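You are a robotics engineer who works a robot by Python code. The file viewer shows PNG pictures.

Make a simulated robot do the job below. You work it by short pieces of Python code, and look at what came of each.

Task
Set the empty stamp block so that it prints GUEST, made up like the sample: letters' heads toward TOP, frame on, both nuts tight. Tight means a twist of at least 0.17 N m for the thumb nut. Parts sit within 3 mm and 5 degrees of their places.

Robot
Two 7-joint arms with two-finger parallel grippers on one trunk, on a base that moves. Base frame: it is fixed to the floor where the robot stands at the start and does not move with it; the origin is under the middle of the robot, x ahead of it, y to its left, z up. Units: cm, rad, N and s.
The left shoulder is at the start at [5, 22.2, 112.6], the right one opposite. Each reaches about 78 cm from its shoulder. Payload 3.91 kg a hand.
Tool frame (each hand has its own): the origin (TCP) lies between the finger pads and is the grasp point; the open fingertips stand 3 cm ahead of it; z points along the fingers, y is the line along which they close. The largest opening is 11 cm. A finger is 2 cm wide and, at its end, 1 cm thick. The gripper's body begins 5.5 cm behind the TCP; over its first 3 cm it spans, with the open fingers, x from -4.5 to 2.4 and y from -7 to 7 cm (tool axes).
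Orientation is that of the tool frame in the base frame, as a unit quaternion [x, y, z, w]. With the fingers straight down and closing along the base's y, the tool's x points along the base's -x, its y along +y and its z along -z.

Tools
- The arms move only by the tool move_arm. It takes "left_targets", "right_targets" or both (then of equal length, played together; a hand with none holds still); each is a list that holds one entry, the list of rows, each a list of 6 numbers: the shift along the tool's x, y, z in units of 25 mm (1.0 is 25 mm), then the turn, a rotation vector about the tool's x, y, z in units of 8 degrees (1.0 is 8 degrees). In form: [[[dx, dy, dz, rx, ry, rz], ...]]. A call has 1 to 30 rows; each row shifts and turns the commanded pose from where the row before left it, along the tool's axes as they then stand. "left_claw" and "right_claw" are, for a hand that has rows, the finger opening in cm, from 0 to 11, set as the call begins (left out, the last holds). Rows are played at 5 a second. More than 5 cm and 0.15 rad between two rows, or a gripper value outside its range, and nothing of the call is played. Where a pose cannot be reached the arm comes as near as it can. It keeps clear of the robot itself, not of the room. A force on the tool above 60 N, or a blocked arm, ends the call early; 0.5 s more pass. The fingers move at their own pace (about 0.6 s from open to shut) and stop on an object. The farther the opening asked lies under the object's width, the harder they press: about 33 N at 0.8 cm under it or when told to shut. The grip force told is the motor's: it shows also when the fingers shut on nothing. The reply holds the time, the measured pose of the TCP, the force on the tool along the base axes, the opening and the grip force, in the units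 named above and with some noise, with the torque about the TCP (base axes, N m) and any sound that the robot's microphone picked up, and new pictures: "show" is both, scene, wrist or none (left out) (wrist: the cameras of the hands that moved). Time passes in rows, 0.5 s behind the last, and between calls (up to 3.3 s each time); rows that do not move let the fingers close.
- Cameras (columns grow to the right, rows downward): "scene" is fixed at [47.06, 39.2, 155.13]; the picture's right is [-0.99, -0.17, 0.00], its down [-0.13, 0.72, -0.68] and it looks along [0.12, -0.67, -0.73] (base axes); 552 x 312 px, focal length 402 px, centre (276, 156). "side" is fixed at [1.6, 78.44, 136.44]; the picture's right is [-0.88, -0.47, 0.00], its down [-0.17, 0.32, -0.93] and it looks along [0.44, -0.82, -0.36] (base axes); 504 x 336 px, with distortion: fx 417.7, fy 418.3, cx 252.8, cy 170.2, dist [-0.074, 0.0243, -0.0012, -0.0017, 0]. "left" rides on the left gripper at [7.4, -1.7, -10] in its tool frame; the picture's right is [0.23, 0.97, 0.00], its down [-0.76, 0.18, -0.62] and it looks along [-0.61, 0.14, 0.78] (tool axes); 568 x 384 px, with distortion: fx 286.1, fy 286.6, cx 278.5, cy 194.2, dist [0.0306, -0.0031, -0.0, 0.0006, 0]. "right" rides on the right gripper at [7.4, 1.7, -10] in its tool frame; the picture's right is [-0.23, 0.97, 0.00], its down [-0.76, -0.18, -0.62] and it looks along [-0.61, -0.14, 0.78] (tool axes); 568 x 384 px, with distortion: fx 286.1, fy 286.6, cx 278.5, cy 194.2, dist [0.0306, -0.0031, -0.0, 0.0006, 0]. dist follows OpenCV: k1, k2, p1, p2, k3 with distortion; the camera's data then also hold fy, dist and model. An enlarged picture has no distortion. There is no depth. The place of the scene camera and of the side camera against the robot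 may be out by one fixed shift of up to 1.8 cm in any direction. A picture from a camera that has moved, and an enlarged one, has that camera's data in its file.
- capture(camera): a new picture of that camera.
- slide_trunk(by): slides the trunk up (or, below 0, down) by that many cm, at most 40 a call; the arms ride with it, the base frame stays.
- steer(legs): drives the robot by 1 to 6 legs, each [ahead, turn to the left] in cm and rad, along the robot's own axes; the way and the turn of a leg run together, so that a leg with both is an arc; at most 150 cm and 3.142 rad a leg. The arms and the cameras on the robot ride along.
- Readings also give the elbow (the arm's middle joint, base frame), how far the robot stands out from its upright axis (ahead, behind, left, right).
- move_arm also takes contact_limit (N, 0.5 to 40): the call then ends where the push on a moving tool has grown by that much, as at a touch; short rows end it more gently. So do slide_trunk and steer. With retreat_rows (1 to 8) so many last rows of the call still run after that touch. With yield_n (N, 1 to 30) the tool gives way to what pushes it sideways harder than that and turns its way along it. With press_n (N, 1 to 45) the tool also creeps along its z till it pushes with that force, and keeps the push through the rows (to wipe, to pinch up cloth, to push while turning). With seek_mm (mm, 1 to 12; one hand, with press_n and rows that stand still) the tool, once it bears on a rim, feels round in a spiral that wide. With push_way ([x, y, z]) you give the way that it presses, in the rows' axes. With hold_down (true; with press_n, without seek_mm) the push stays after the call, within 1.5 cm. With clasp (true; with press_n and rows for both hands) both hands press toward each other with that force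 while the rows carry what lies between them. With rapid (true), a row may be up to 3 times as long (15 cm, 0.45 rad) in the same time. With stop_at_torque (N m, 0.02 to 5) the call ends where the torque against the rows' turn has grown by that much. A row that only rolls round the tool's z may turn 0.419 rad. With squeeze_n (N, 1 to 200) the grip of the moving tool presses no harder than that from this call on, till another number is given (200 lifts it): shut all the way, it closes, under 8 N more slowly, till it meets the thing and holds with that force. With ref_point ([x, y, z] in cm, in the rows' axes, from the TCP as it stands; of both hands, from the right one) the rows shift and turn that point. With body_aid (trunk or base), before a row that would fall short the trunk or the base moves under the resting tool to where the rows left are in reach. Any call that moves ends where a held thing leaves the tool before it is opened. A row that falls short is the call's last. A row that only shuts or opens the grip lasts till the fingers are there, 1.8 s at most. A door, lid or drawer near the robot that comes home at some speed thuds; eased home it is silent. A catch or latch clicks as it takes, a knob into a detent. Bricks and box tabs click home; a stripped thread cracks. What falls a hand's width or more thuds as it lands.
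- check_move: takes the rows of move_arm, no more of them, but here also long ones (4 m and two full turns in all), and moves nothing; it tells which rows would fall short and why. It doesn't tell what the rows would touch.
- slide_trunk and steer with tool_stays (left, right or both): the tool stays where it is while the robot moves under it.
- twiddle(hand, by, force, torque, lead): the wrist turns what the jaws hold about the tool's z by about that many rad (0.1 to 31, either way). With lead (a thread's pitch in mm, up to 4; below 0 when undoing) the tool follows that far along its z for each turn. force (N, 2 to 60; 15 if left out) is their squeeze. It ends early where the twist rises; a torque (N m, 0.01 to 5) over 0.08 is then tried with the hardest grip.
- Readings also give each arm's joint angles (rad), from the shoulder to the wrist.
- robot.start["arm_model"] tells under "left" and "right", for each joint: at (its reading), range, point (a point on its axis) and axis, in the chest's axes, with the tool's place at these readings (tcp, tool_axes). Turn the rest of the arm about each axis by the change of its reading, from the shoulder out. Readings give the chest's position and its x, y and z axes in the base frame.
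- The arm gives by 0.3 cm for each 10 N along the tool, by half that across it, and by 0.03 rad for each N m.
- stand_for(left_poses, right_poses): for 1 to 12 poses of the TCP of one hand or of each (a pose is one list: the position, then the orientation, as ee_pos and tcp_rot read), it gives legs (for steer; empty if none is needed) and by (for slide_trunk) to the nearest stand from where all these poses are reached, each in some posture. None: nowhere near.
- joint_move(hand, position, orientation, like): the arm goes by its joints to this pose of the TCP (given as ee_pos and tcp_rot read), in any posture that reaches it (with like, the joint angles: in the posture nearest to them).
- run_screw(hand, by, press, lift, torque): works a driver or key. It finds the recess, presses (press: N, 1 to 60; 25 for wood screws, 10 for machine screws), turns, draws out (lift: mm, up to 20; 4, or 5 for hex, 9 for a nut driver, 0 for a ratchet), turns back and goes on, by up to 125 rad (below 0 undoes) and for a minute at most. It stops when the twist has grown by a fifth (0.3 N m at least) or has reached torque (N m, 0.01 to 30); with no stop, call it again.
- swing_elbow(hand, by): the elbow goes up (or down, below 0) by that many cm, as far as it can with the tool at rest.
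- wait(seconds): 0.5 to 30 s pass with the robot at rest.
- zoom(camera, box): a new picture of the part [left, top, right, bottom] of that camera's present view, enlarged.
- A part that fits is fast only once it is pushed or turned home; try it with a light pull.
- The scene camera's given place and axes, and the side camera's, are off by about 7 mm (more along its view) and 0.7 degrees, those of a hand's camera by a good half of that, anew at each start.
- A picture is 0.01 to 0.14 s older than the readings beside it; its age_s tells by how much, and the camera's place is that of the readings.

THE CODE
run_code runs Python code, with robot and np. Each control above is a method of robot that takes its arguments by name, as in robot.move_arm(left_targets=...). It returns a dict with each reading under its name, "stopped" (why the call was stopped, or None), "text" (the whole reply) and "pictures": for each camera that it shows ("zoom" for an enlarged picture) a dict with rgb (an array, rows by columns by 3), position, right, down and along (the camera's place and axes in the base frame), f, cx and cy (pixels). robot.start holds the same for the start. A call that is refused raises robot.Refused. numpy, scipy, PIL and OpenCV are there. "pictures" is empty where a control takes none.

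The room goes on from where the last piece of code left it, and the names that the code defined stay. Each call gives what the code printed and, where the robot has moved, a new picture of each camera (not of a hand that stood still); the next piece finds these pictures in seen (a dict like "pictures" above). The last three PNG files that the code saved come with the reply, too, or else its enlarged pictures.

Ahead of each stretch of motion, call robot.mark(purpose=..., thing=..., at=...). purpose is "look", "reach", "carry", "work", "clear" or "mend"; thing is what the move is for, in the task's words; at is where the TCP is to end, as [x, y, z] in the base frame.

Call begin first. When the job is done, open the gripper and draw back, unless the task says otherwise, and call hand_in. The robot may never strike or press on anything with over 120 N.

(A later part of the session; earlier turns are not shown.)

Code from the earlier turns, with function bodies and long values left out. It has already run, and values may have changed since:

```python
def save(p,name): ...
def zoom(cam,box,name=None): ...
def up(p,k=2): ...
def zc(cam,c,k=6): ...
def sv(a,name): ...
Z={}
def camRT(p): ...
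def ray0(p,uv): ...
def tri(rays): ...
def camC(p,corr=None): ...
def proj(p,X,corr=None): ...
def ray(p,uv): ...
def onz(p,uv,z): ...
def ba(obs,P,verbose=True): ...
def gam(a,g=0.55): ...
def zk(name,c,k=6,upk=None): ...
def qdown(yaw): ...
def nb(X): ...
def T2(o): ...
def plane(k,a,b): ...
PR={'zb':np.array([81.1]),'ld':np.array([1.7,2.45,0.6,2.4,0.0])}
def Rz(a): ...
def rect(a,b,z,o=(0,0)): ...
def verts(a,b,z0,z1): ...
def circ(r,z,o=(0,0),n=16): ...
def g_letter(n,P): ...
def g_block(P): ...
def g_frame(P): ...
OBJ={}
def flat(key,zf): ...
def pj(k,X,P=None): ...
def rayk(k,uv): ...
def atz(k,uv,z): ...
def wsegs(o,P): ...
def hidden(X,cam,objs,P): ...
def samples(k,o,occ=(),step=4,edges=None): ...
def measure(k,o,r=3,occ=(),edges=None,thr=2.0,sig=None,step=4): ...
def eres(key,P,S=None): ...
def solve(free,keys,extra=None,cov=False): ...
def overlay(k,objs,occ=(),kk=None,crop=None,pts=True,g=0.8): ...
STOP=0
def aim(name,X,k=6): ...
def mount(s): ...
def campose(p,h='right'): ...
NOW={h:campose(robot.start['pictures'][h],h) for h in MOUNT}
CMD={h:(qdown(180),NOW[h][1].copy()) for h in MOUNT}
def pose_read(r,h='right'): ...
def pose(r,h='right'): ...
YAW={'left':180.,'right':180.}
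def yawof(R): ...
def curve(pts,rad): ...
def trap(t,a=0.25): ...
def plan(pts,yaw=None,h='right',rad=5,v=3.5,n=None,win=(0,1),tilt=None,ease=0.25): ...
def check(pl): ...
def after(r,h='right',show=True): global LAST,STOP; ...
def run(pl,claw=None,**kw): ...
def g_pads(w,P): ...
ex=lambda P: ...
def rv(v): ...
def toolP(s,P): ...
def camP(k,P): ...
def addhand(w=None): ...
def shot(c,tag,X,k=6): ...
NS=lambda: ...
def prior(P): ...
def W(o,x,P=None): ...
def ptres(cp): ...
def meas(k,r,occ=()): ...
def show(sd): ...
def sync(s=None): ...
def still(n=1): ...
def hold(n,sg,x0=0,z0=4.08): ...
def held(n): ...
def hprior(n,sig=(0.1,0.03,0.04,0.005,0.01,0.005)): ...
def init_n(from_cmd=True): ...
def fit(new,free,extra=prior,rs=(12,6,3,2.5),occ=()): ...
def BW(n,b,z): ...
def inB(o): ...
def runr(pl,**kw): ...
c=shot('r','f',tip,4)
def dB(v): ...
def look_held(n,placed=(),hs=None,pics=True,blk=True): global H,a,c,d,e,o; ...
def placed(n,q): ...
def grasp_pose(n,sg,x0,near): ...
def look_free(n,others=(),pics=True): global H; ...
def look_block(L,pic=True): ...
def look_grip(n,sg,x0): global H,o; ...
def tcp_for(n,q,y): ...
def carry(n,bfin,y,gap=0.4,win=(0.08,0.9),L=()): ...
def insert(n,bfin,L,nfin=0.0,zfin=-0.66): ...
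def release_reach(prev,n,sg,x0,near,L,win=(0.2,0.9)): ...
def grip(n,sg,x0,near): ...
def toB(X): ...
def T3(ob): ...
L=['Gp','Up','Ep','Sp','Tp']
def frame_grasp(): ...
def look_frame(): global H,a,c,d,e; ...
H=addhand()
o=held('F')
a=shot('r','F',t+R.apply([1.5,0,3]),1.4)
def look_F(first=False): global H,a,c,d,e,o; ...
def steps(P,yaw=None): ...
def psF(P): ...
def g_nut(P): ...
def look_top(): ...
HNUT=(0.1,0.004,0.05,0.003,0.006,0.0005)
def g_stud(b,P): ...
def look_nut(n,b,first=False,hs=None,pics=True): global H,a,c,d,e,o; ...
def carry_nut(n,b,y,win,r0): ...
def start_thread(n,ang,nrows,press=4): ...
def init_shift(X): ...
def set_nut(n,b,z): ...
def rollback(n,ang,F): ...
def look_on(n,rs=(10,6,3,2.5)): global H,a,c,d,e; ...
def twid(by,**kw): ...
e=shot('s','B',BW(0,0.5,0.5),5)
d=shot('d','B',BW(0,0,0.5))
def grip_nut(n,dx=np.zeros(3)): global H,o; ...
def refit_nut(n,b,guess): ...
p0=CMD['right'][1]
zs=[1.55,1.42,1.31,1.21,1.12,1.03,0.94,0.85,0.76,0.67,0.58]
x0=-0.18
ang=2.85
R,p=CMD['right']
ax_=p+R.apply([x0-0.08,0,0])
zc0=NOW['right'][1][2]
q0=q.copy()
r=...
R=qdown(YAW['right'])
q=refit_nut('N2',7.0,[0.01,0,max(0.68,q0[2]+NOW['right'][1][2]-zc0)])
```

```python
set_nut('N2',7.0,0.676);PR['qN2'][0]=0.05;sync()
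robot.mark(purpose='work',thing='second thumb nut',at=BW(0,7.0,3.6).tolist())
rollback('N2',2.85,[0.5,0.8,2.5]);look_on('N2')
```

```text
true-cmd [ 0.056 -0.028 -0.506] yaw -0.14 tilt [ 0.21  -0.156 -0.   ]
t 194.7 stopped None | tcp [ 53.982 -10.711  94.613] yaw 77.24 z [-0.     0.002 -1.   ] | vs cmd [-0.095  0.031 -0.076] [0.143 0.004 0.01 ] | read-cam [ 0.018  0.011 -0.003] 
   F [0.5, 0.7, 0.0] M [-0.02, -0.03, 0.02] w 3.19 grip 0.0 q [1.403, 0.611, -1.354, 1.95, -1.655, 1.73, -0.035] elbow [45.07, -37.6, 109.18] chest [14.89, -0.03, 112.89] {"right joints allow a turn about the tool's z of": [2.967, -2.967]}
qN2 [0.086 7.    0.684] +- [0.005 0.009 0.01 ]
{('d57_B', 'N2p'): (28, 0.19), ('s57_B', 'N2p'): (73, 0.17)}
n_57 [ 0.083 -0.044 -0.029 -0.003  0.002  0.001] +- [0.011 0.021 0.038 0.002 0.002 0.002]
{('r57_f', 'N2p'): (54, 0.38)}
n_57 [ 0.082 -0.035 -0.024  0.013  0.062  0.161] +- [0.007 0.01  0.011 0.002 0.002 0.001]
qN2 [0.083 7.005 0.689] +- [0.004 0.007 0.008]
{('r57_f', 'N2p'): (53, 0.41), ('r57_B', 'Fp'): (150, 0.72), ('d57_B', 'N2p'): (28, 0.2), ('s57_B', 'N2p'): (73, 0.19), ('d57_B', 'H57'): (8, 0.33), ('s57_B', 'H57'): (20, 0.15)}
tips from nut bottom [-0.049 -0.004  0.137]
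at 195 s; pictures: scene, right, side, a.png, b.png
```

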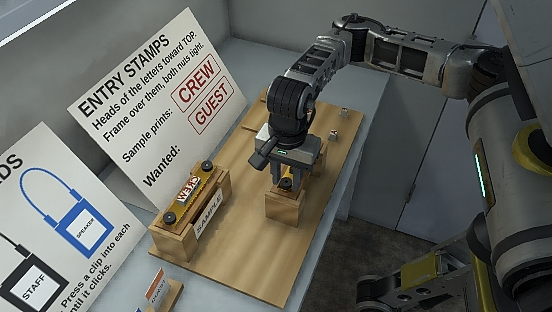

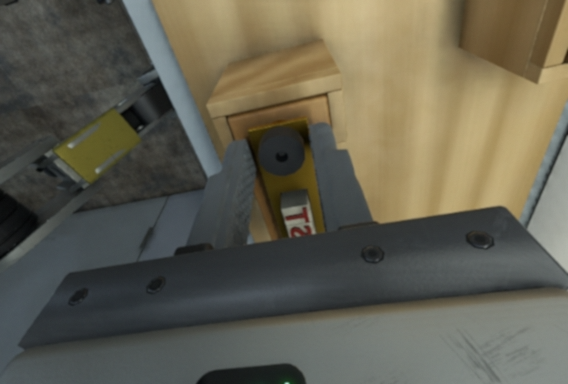

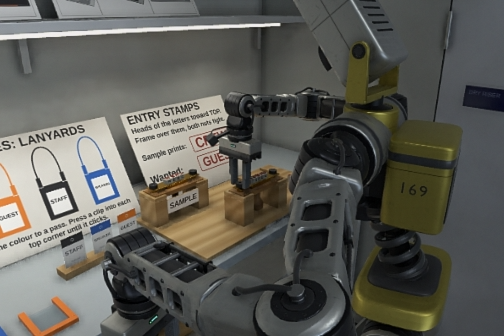

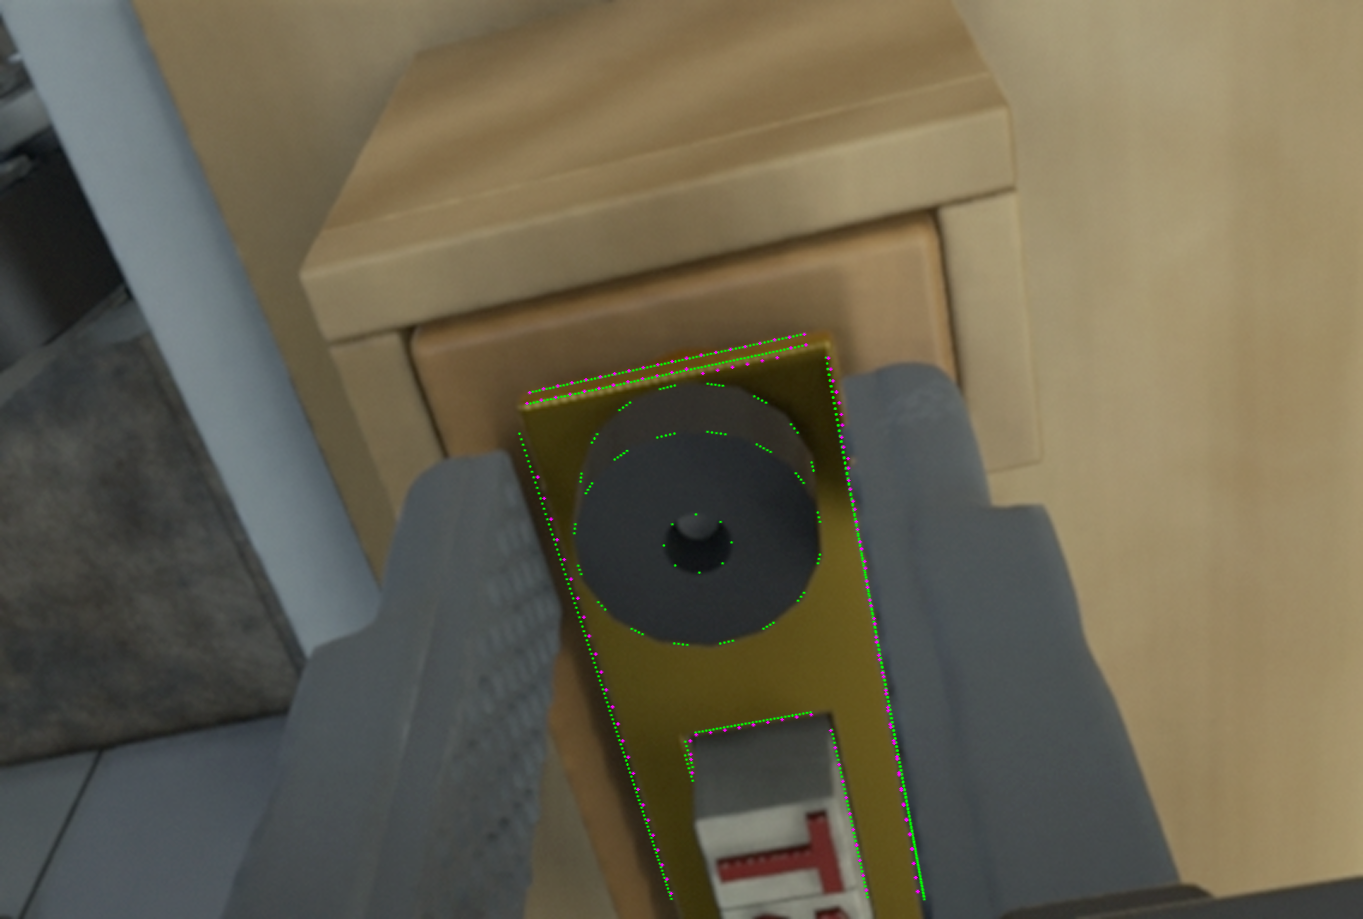

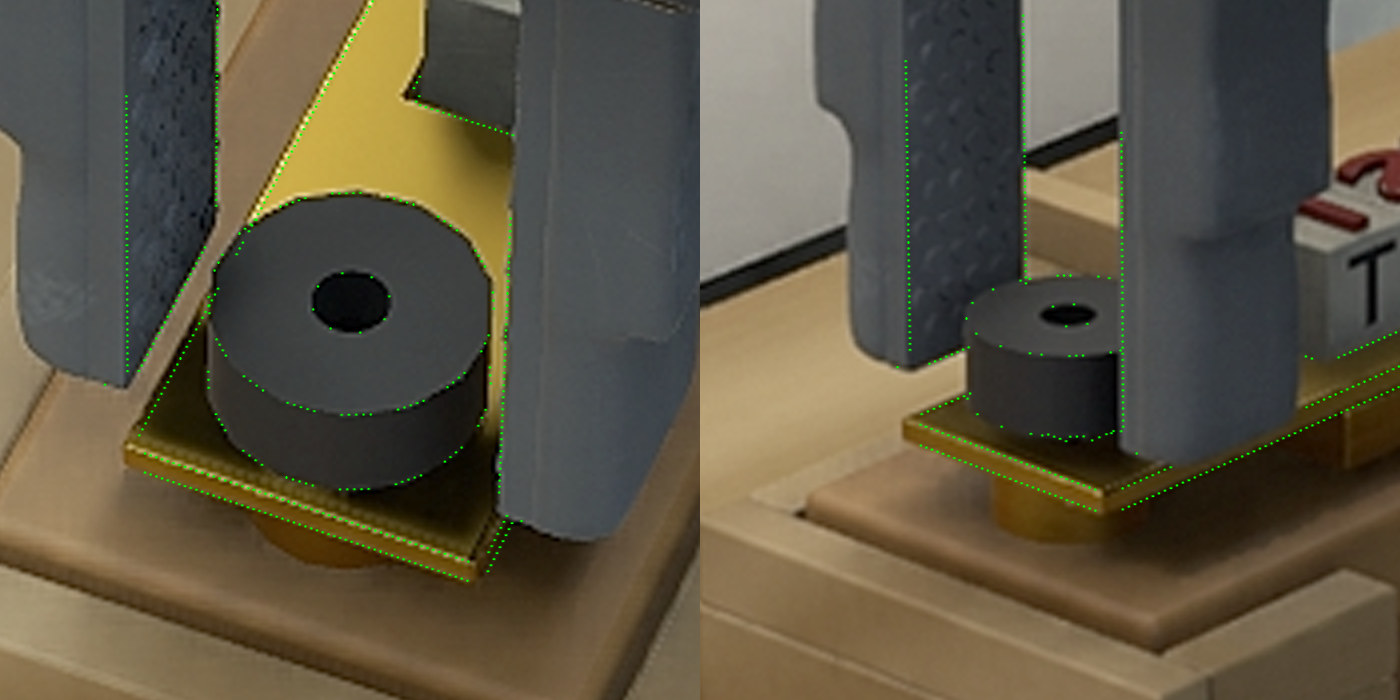

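```python
sync();p0=CMD['right'][1]
robot.mark(purpose='work',thing='second thumb nut',at=BW(0.03,7.0,3.6).tolist())
run(steps([p0+dB([0.0,0.0,0.12])]),claw=2.75)
r=twid(28,lead=1.0,force=15,torque=0.27);PR['qN2'][2]=0.33;look_on('N2')
```

```text
true-cmd [-0.012 -0.004 -0.1  ] yaw 0.17 tilt [0.156 0.066 0.   ]
t 195.2 stopped None | tcp [ 53.975 -10.655  94.865] yaw 77.28 z [-0.001  0.001 -1.   ] | vs cmd [-0.09   0.091  0.156] [ 0.075  0.073 -0.121] | read-cam [ 0.105 -0.115 -0.215] 
   F [0.3, 0.2, -0.9] M [0.0, 0.03, 0.0] w 2.77 grip 0.1 q [1.405, 0.611, -1.353, 1.95, -1.653, 1.731, -0.037] elbow [45.07, -37.6, 109.18] chest [14.89, -0.03, 112.89] {"right joints allow a turn about the tool's z of": [2.967, -2.967]}
t: 255.9
right_ee_pos: [53.9, -10.76, 94.13]
right_tcp_rot: [0.978, 0.208, 0.005, -0.003]
right_ft_force: [0.5, 0.0, 0.1]
right_mean force: [0.02, -0.27, -0.06]
right_moment: [-0.01, -0.01, 0.01]
right_width: 3.63
right_gripper_force: 0.1
right_joint angles: [1.288, 0.593, -1.232, 1.96, -1.731, 1.808, 0.883]
right_elbow: [44.61, -37.5, 106.18]
fingers rolled: 23.353
strokes: 11
stopped: the twist at the wrist rose to the torque asked for 
yaw 23.94489951765923 [ 53.835 -10.694  94.321]
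qN2 [0.014 7.015 0.334] +- [0.011 0.016 0.02 ]
{('d59_B', 'N2p'): (7, 0.34), ('s59_B', 'N2p'): (20, 0.2)}
n_59 [ 0.186 -0.055 -0.077 -0.012 -0.015 -0.001] +- [0.022 0.008 0.037 0.002 0.002 0.002]
{('r59_f', 'N2p'): (55, 0.54)}
n_59 [ 0.203 -0.055 -0.079  0.021  0.046  0.033] +- [0.011 0.009 0.017 0.002 0.002 0.001]
qN2 [0.021 7.014 0.326] +- [0.007 0.008 0.012]
{('r59_f', 'N2p'): (53, 0.5), ('r59_B', 'Fp'): (140, 1.26), ('d59_B', 'N2p'): (7, 0.2), ('s59_B', 'N2p'): (16, 0.2), ('s59_B', 'H59'): (5, 0.32)}
tips from nut bottom [0.008 0.006 0.153]
at 256 s; pictures: scene, right, side, a.png, b.png
```

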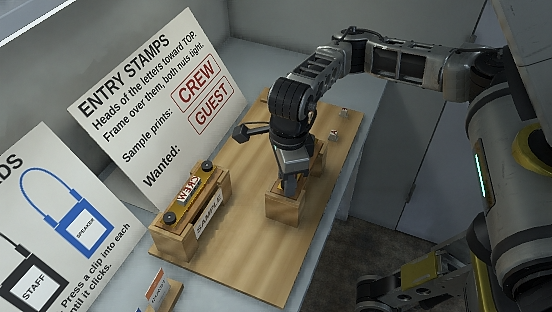

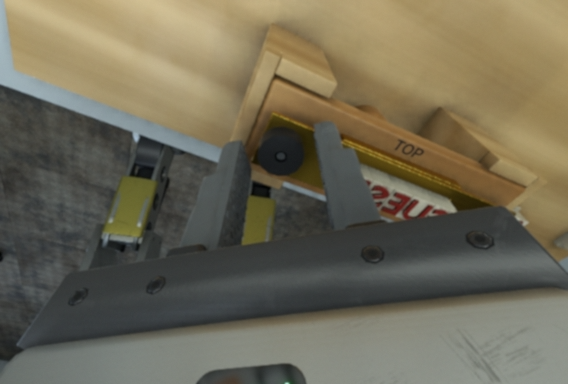

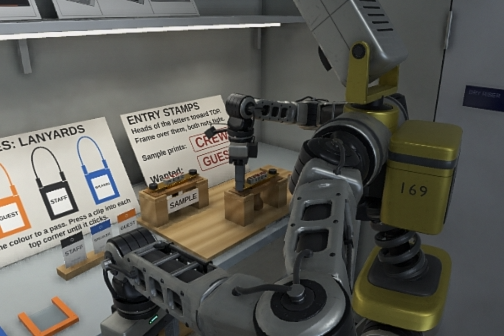

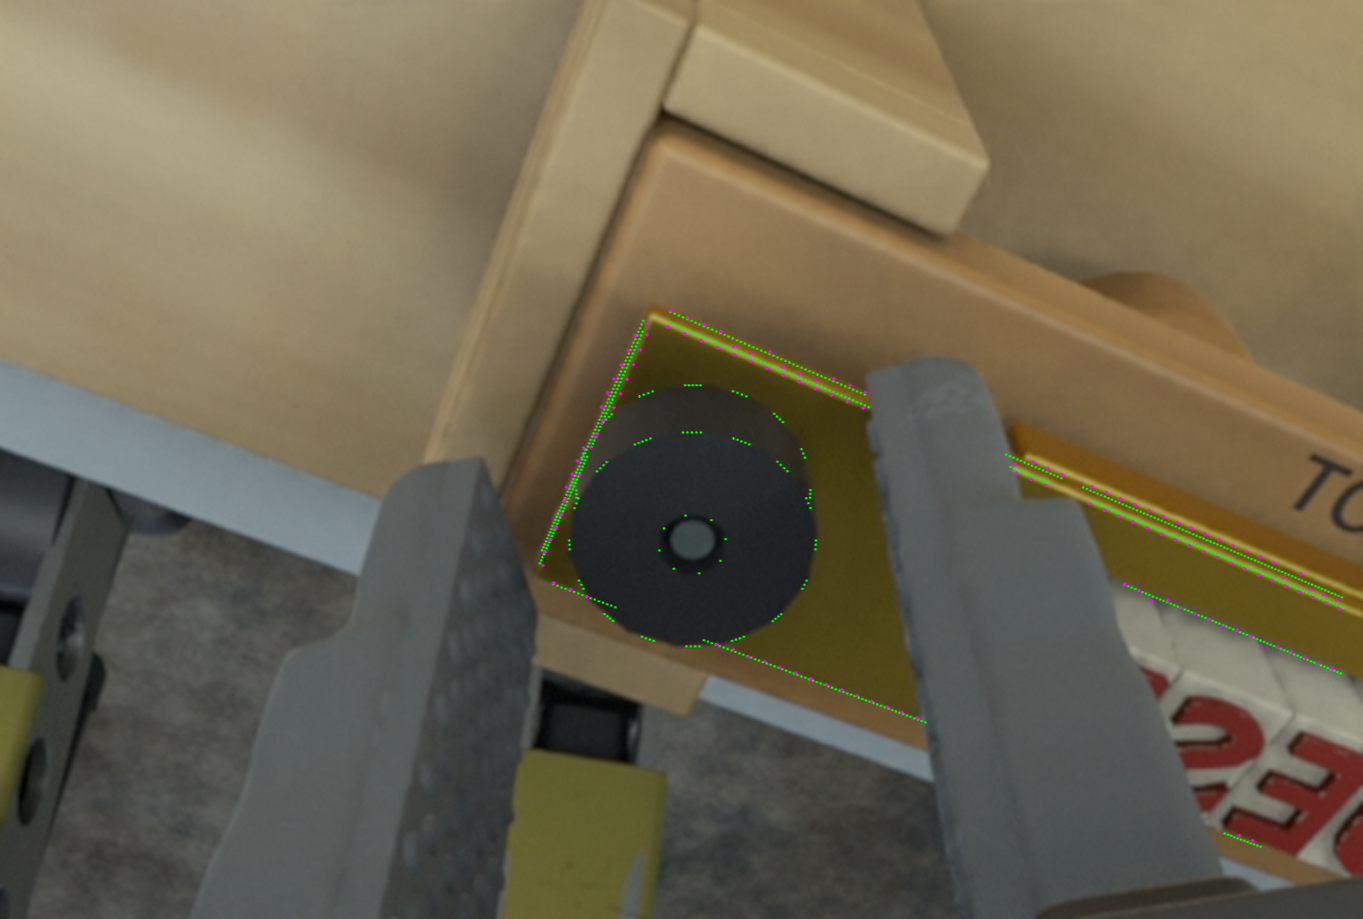

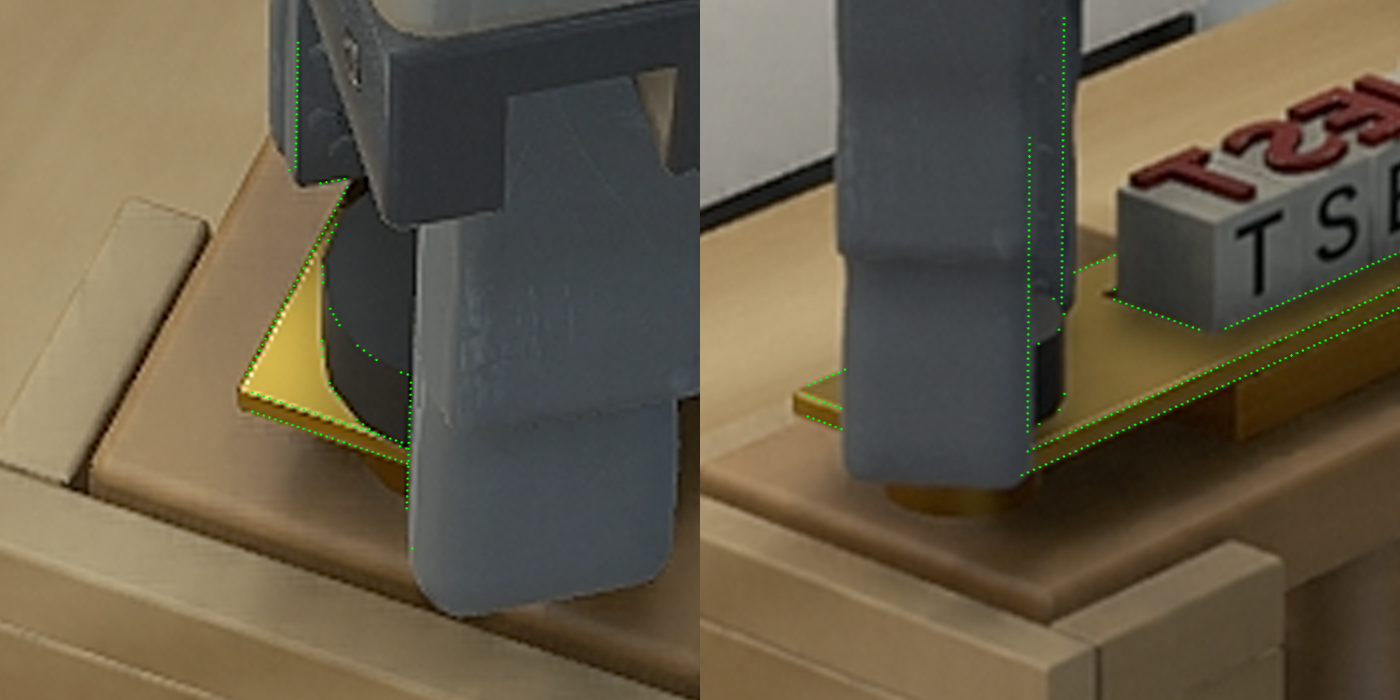

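```python
sync();p0=CMD['right'][1];tg=np.array([46,-22,107.])
pl=plan([p0+[0,0,8],tg],rad=5,v=2.8);c_=check(pl);print(c_);assert c_.startswith('every')
robot.mark(purpose='clear',thing='stamp block',at=tg.tolist())
run(pl);addhand()
e=shot('s','B',BW(0,0.5,0.5),4.6);d=shot('d','B',BW(0,0,0.5));LL=L+['B','Fp','N1p','N2p']
PR['qN1']=np.array([0.012,-7.005,0.32]);PR['qN2']=np.array([0.012,7.0,0.32])
fit([(k,x) for k in(e,d) for x in('Fp','N1p','N2p')],['pB'],occ=LL,rs=(9,6,4))
fit([(k,x) for k in(e,d) for x in ['Fp','N1p','N2p']+L],['qF','zF','qN1','qN2','zf']+['q'+x[0] for x in L],occ=LL,rs=(6,4))
sv(up(Z[e],2.5),'a.png');sv(up(Z[d],2.7),'b.png');sv(zk('s_end',(255,195),1.4),'c.png')
```

```text
true-cmd [-0.027 -0.003 -0.079] yaw 0.03 tilt [ 0.608 -0.455  0.002]
every row is in reach
t 258.6 stopped None | tcp [ 45.775 -22.183 106.701] yaw 24.09 z [ 0.01   0.008 -1.   ] | vs cmd [-0.225 -0.183 -0.299] [ 0.468 -0.598  0.109] | read-cam [ 0.085 -0.047  0.119] 
   F [-0.4, 0.1, 0.2] M [0.03, 0.02, 0.0] w 3.63 grip 0.0 q [1.717, 1.066, -1.216, 2.246, -1.206, 1.88, 0.829] elbow [35.51, -47.55, 115.88] chest [14.9, -0.03, 112.85] {"right joints allow a turn about the tool's z of": [2.269, -3.84]}
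pB [ 52.508 -17.553  -0.218] +- [0.002 0.003 0.   ]
{('s60_B', 'Fp'): (441, 0.39), ('s60_B', 'N1p'): (32, 0.37), ('s60_B', 'N2p'): (39, 0.16), ('d60_B', 'Fp'): (308, 0.29), ('d60_B', 'N1p'): (21, 0.23), ('d60_B', 'N2p'): (32, 0.16)}
qF [-0.01  -0.05  -0.003] +- [0.003 0.005 0.   ]
zF [0.044] +- [0.003]
qN1 [ 0.031 -7.028  0.32 ] +- [0.011 0.018 0.014]
qN2 [0.029 6.996 0.317] +- [0.008 0.011 0.01 ]
zf [-0.734] +- [0.006]
qG [ 0.003 -2.822  0.01 ] +- [0.007 0.013 0.007]
qU [ 0.013 -1.31  -0.017] +- [0.007 0.028 0.016]
qE [ 0.032  0.158 -0.009] +- [0.008 0.015 0.011]
qS [0.027 1.341 0.013] +- [0.007 0.011 0.009]
qT [ 0.036  2.782 -0.004] +- [0.008 0.009 0.009]
{('s60_B', 'Fp'): (441, 0.42), ('s60_B', 'N1p'): (32, 0.13), ('s60_B', 'N2p'): (39, 0.17), ('s60_B', 'Gp'): (36, 0.21), ('s60_B', 'Up'): (25, 0.22), ('s60_B', 'Ep'): (28, 0.26), ('s60_B', 'Sp'): (41, 0.15), ('s60_B', 'Tp'): (52, 0.37), ('d60_B', 'Fp'): (308, 0.26), ('d60_B', 'N1p'): (21, 0.16), ('d60_B', 'N2p'): (32, 0.12), ('d60_B', 'Gp'): (30, 0.18), ('d60_B', 'Up'): (19, 0.15), ('d60_B', 'Ep'): (22, 0.31), ('d60_B', 'Sp'): (30, 0.13), ('d60_B', 'Tp'): (52, 0.4)}
at 259 s; pictures: scene, right, side, a.png, b.png, c.png
```

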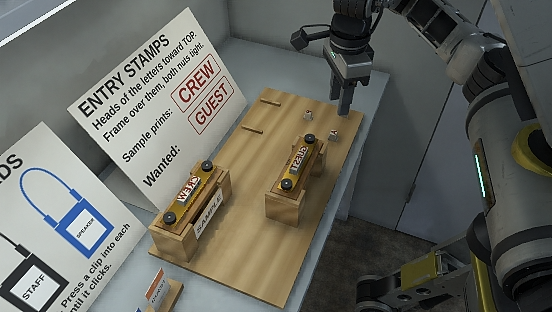

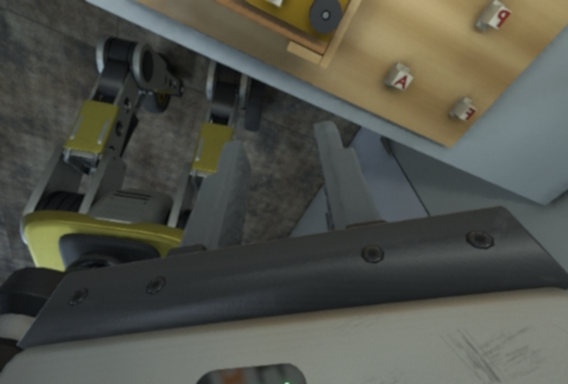

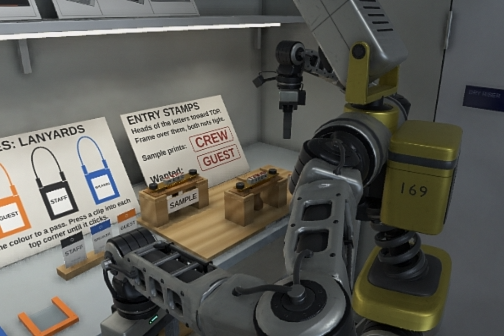

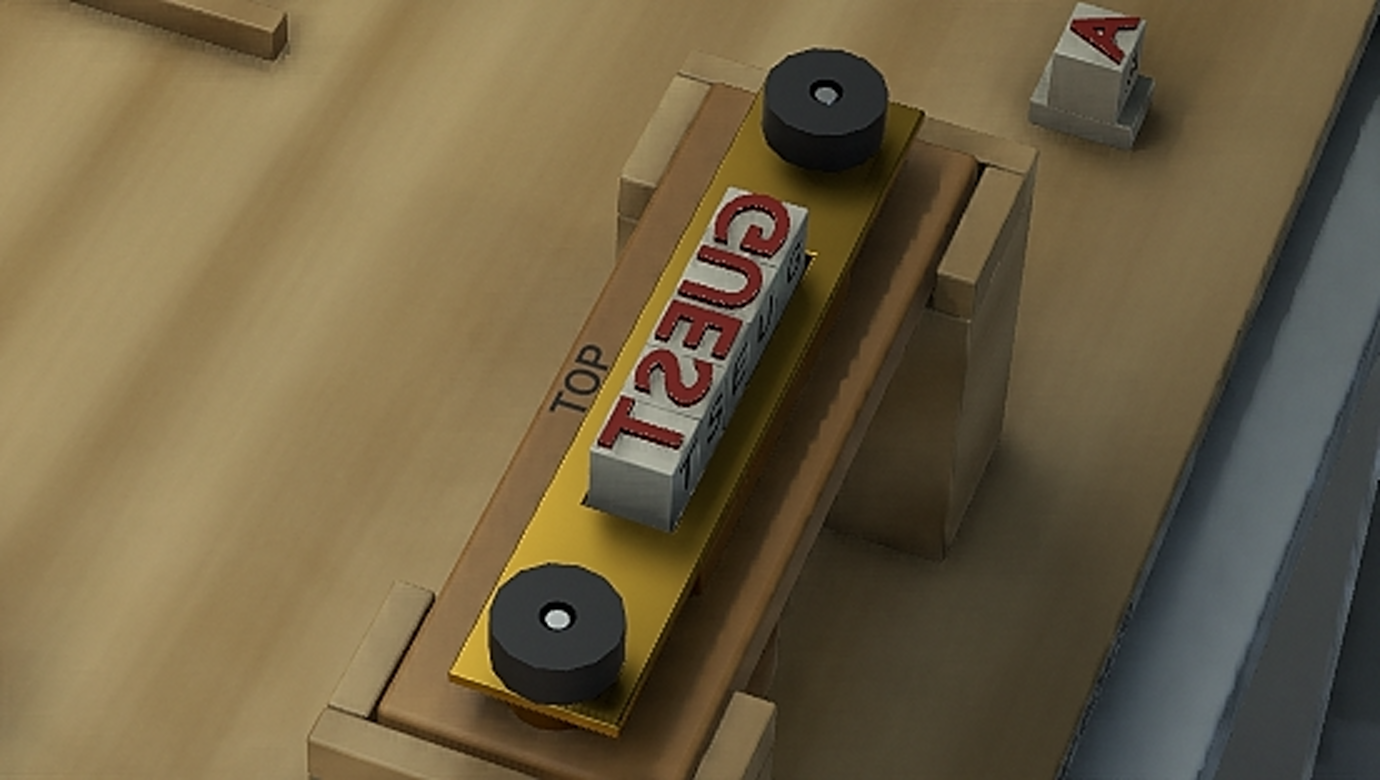

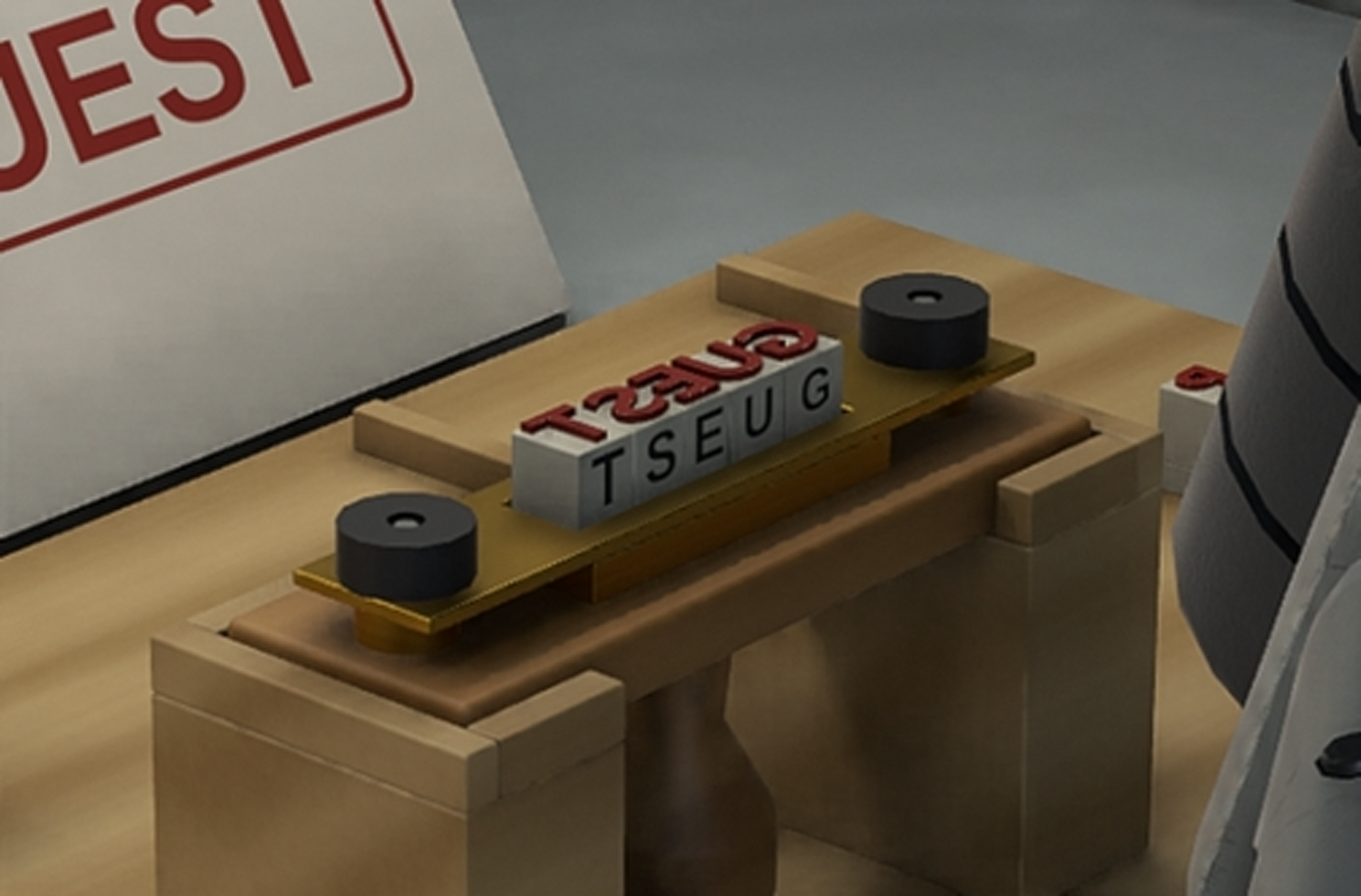

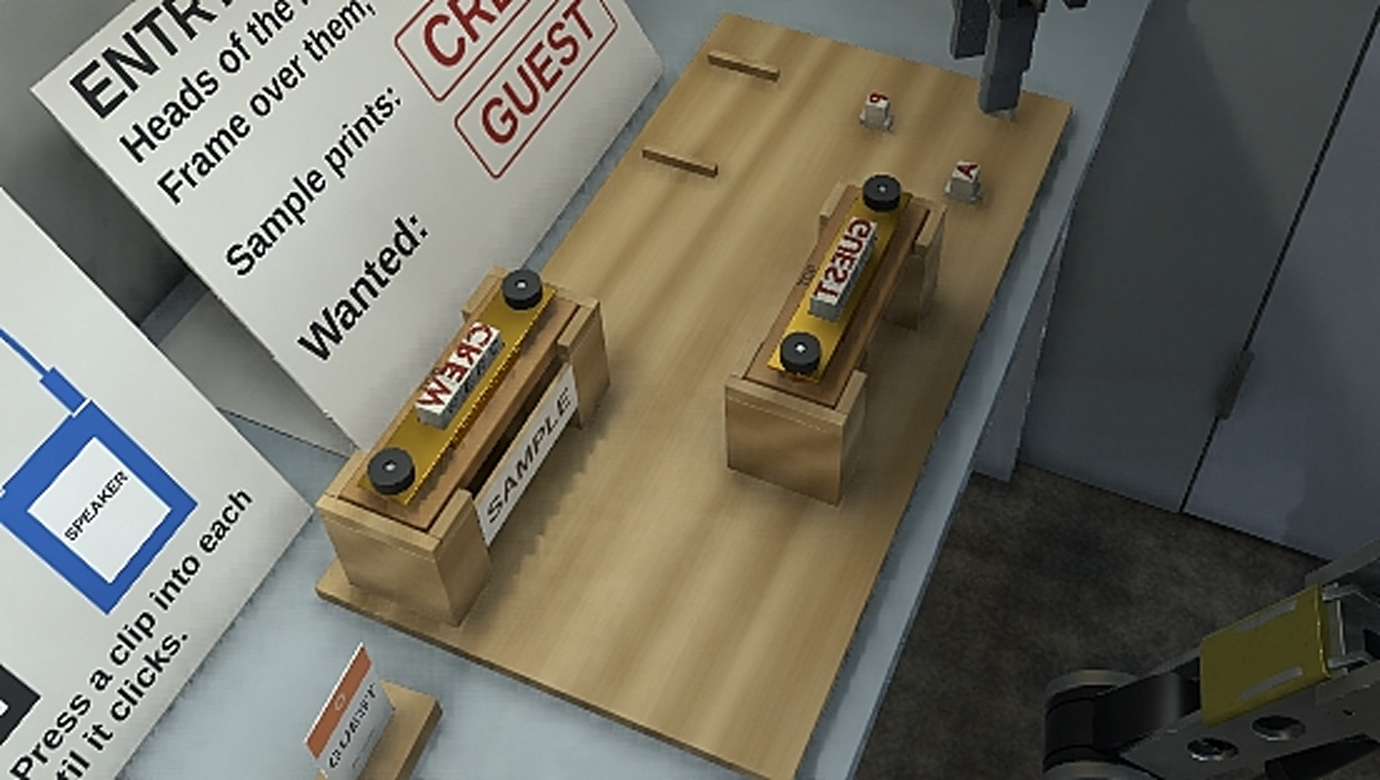

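Request:
hand_in()

```text
Handed in.
```

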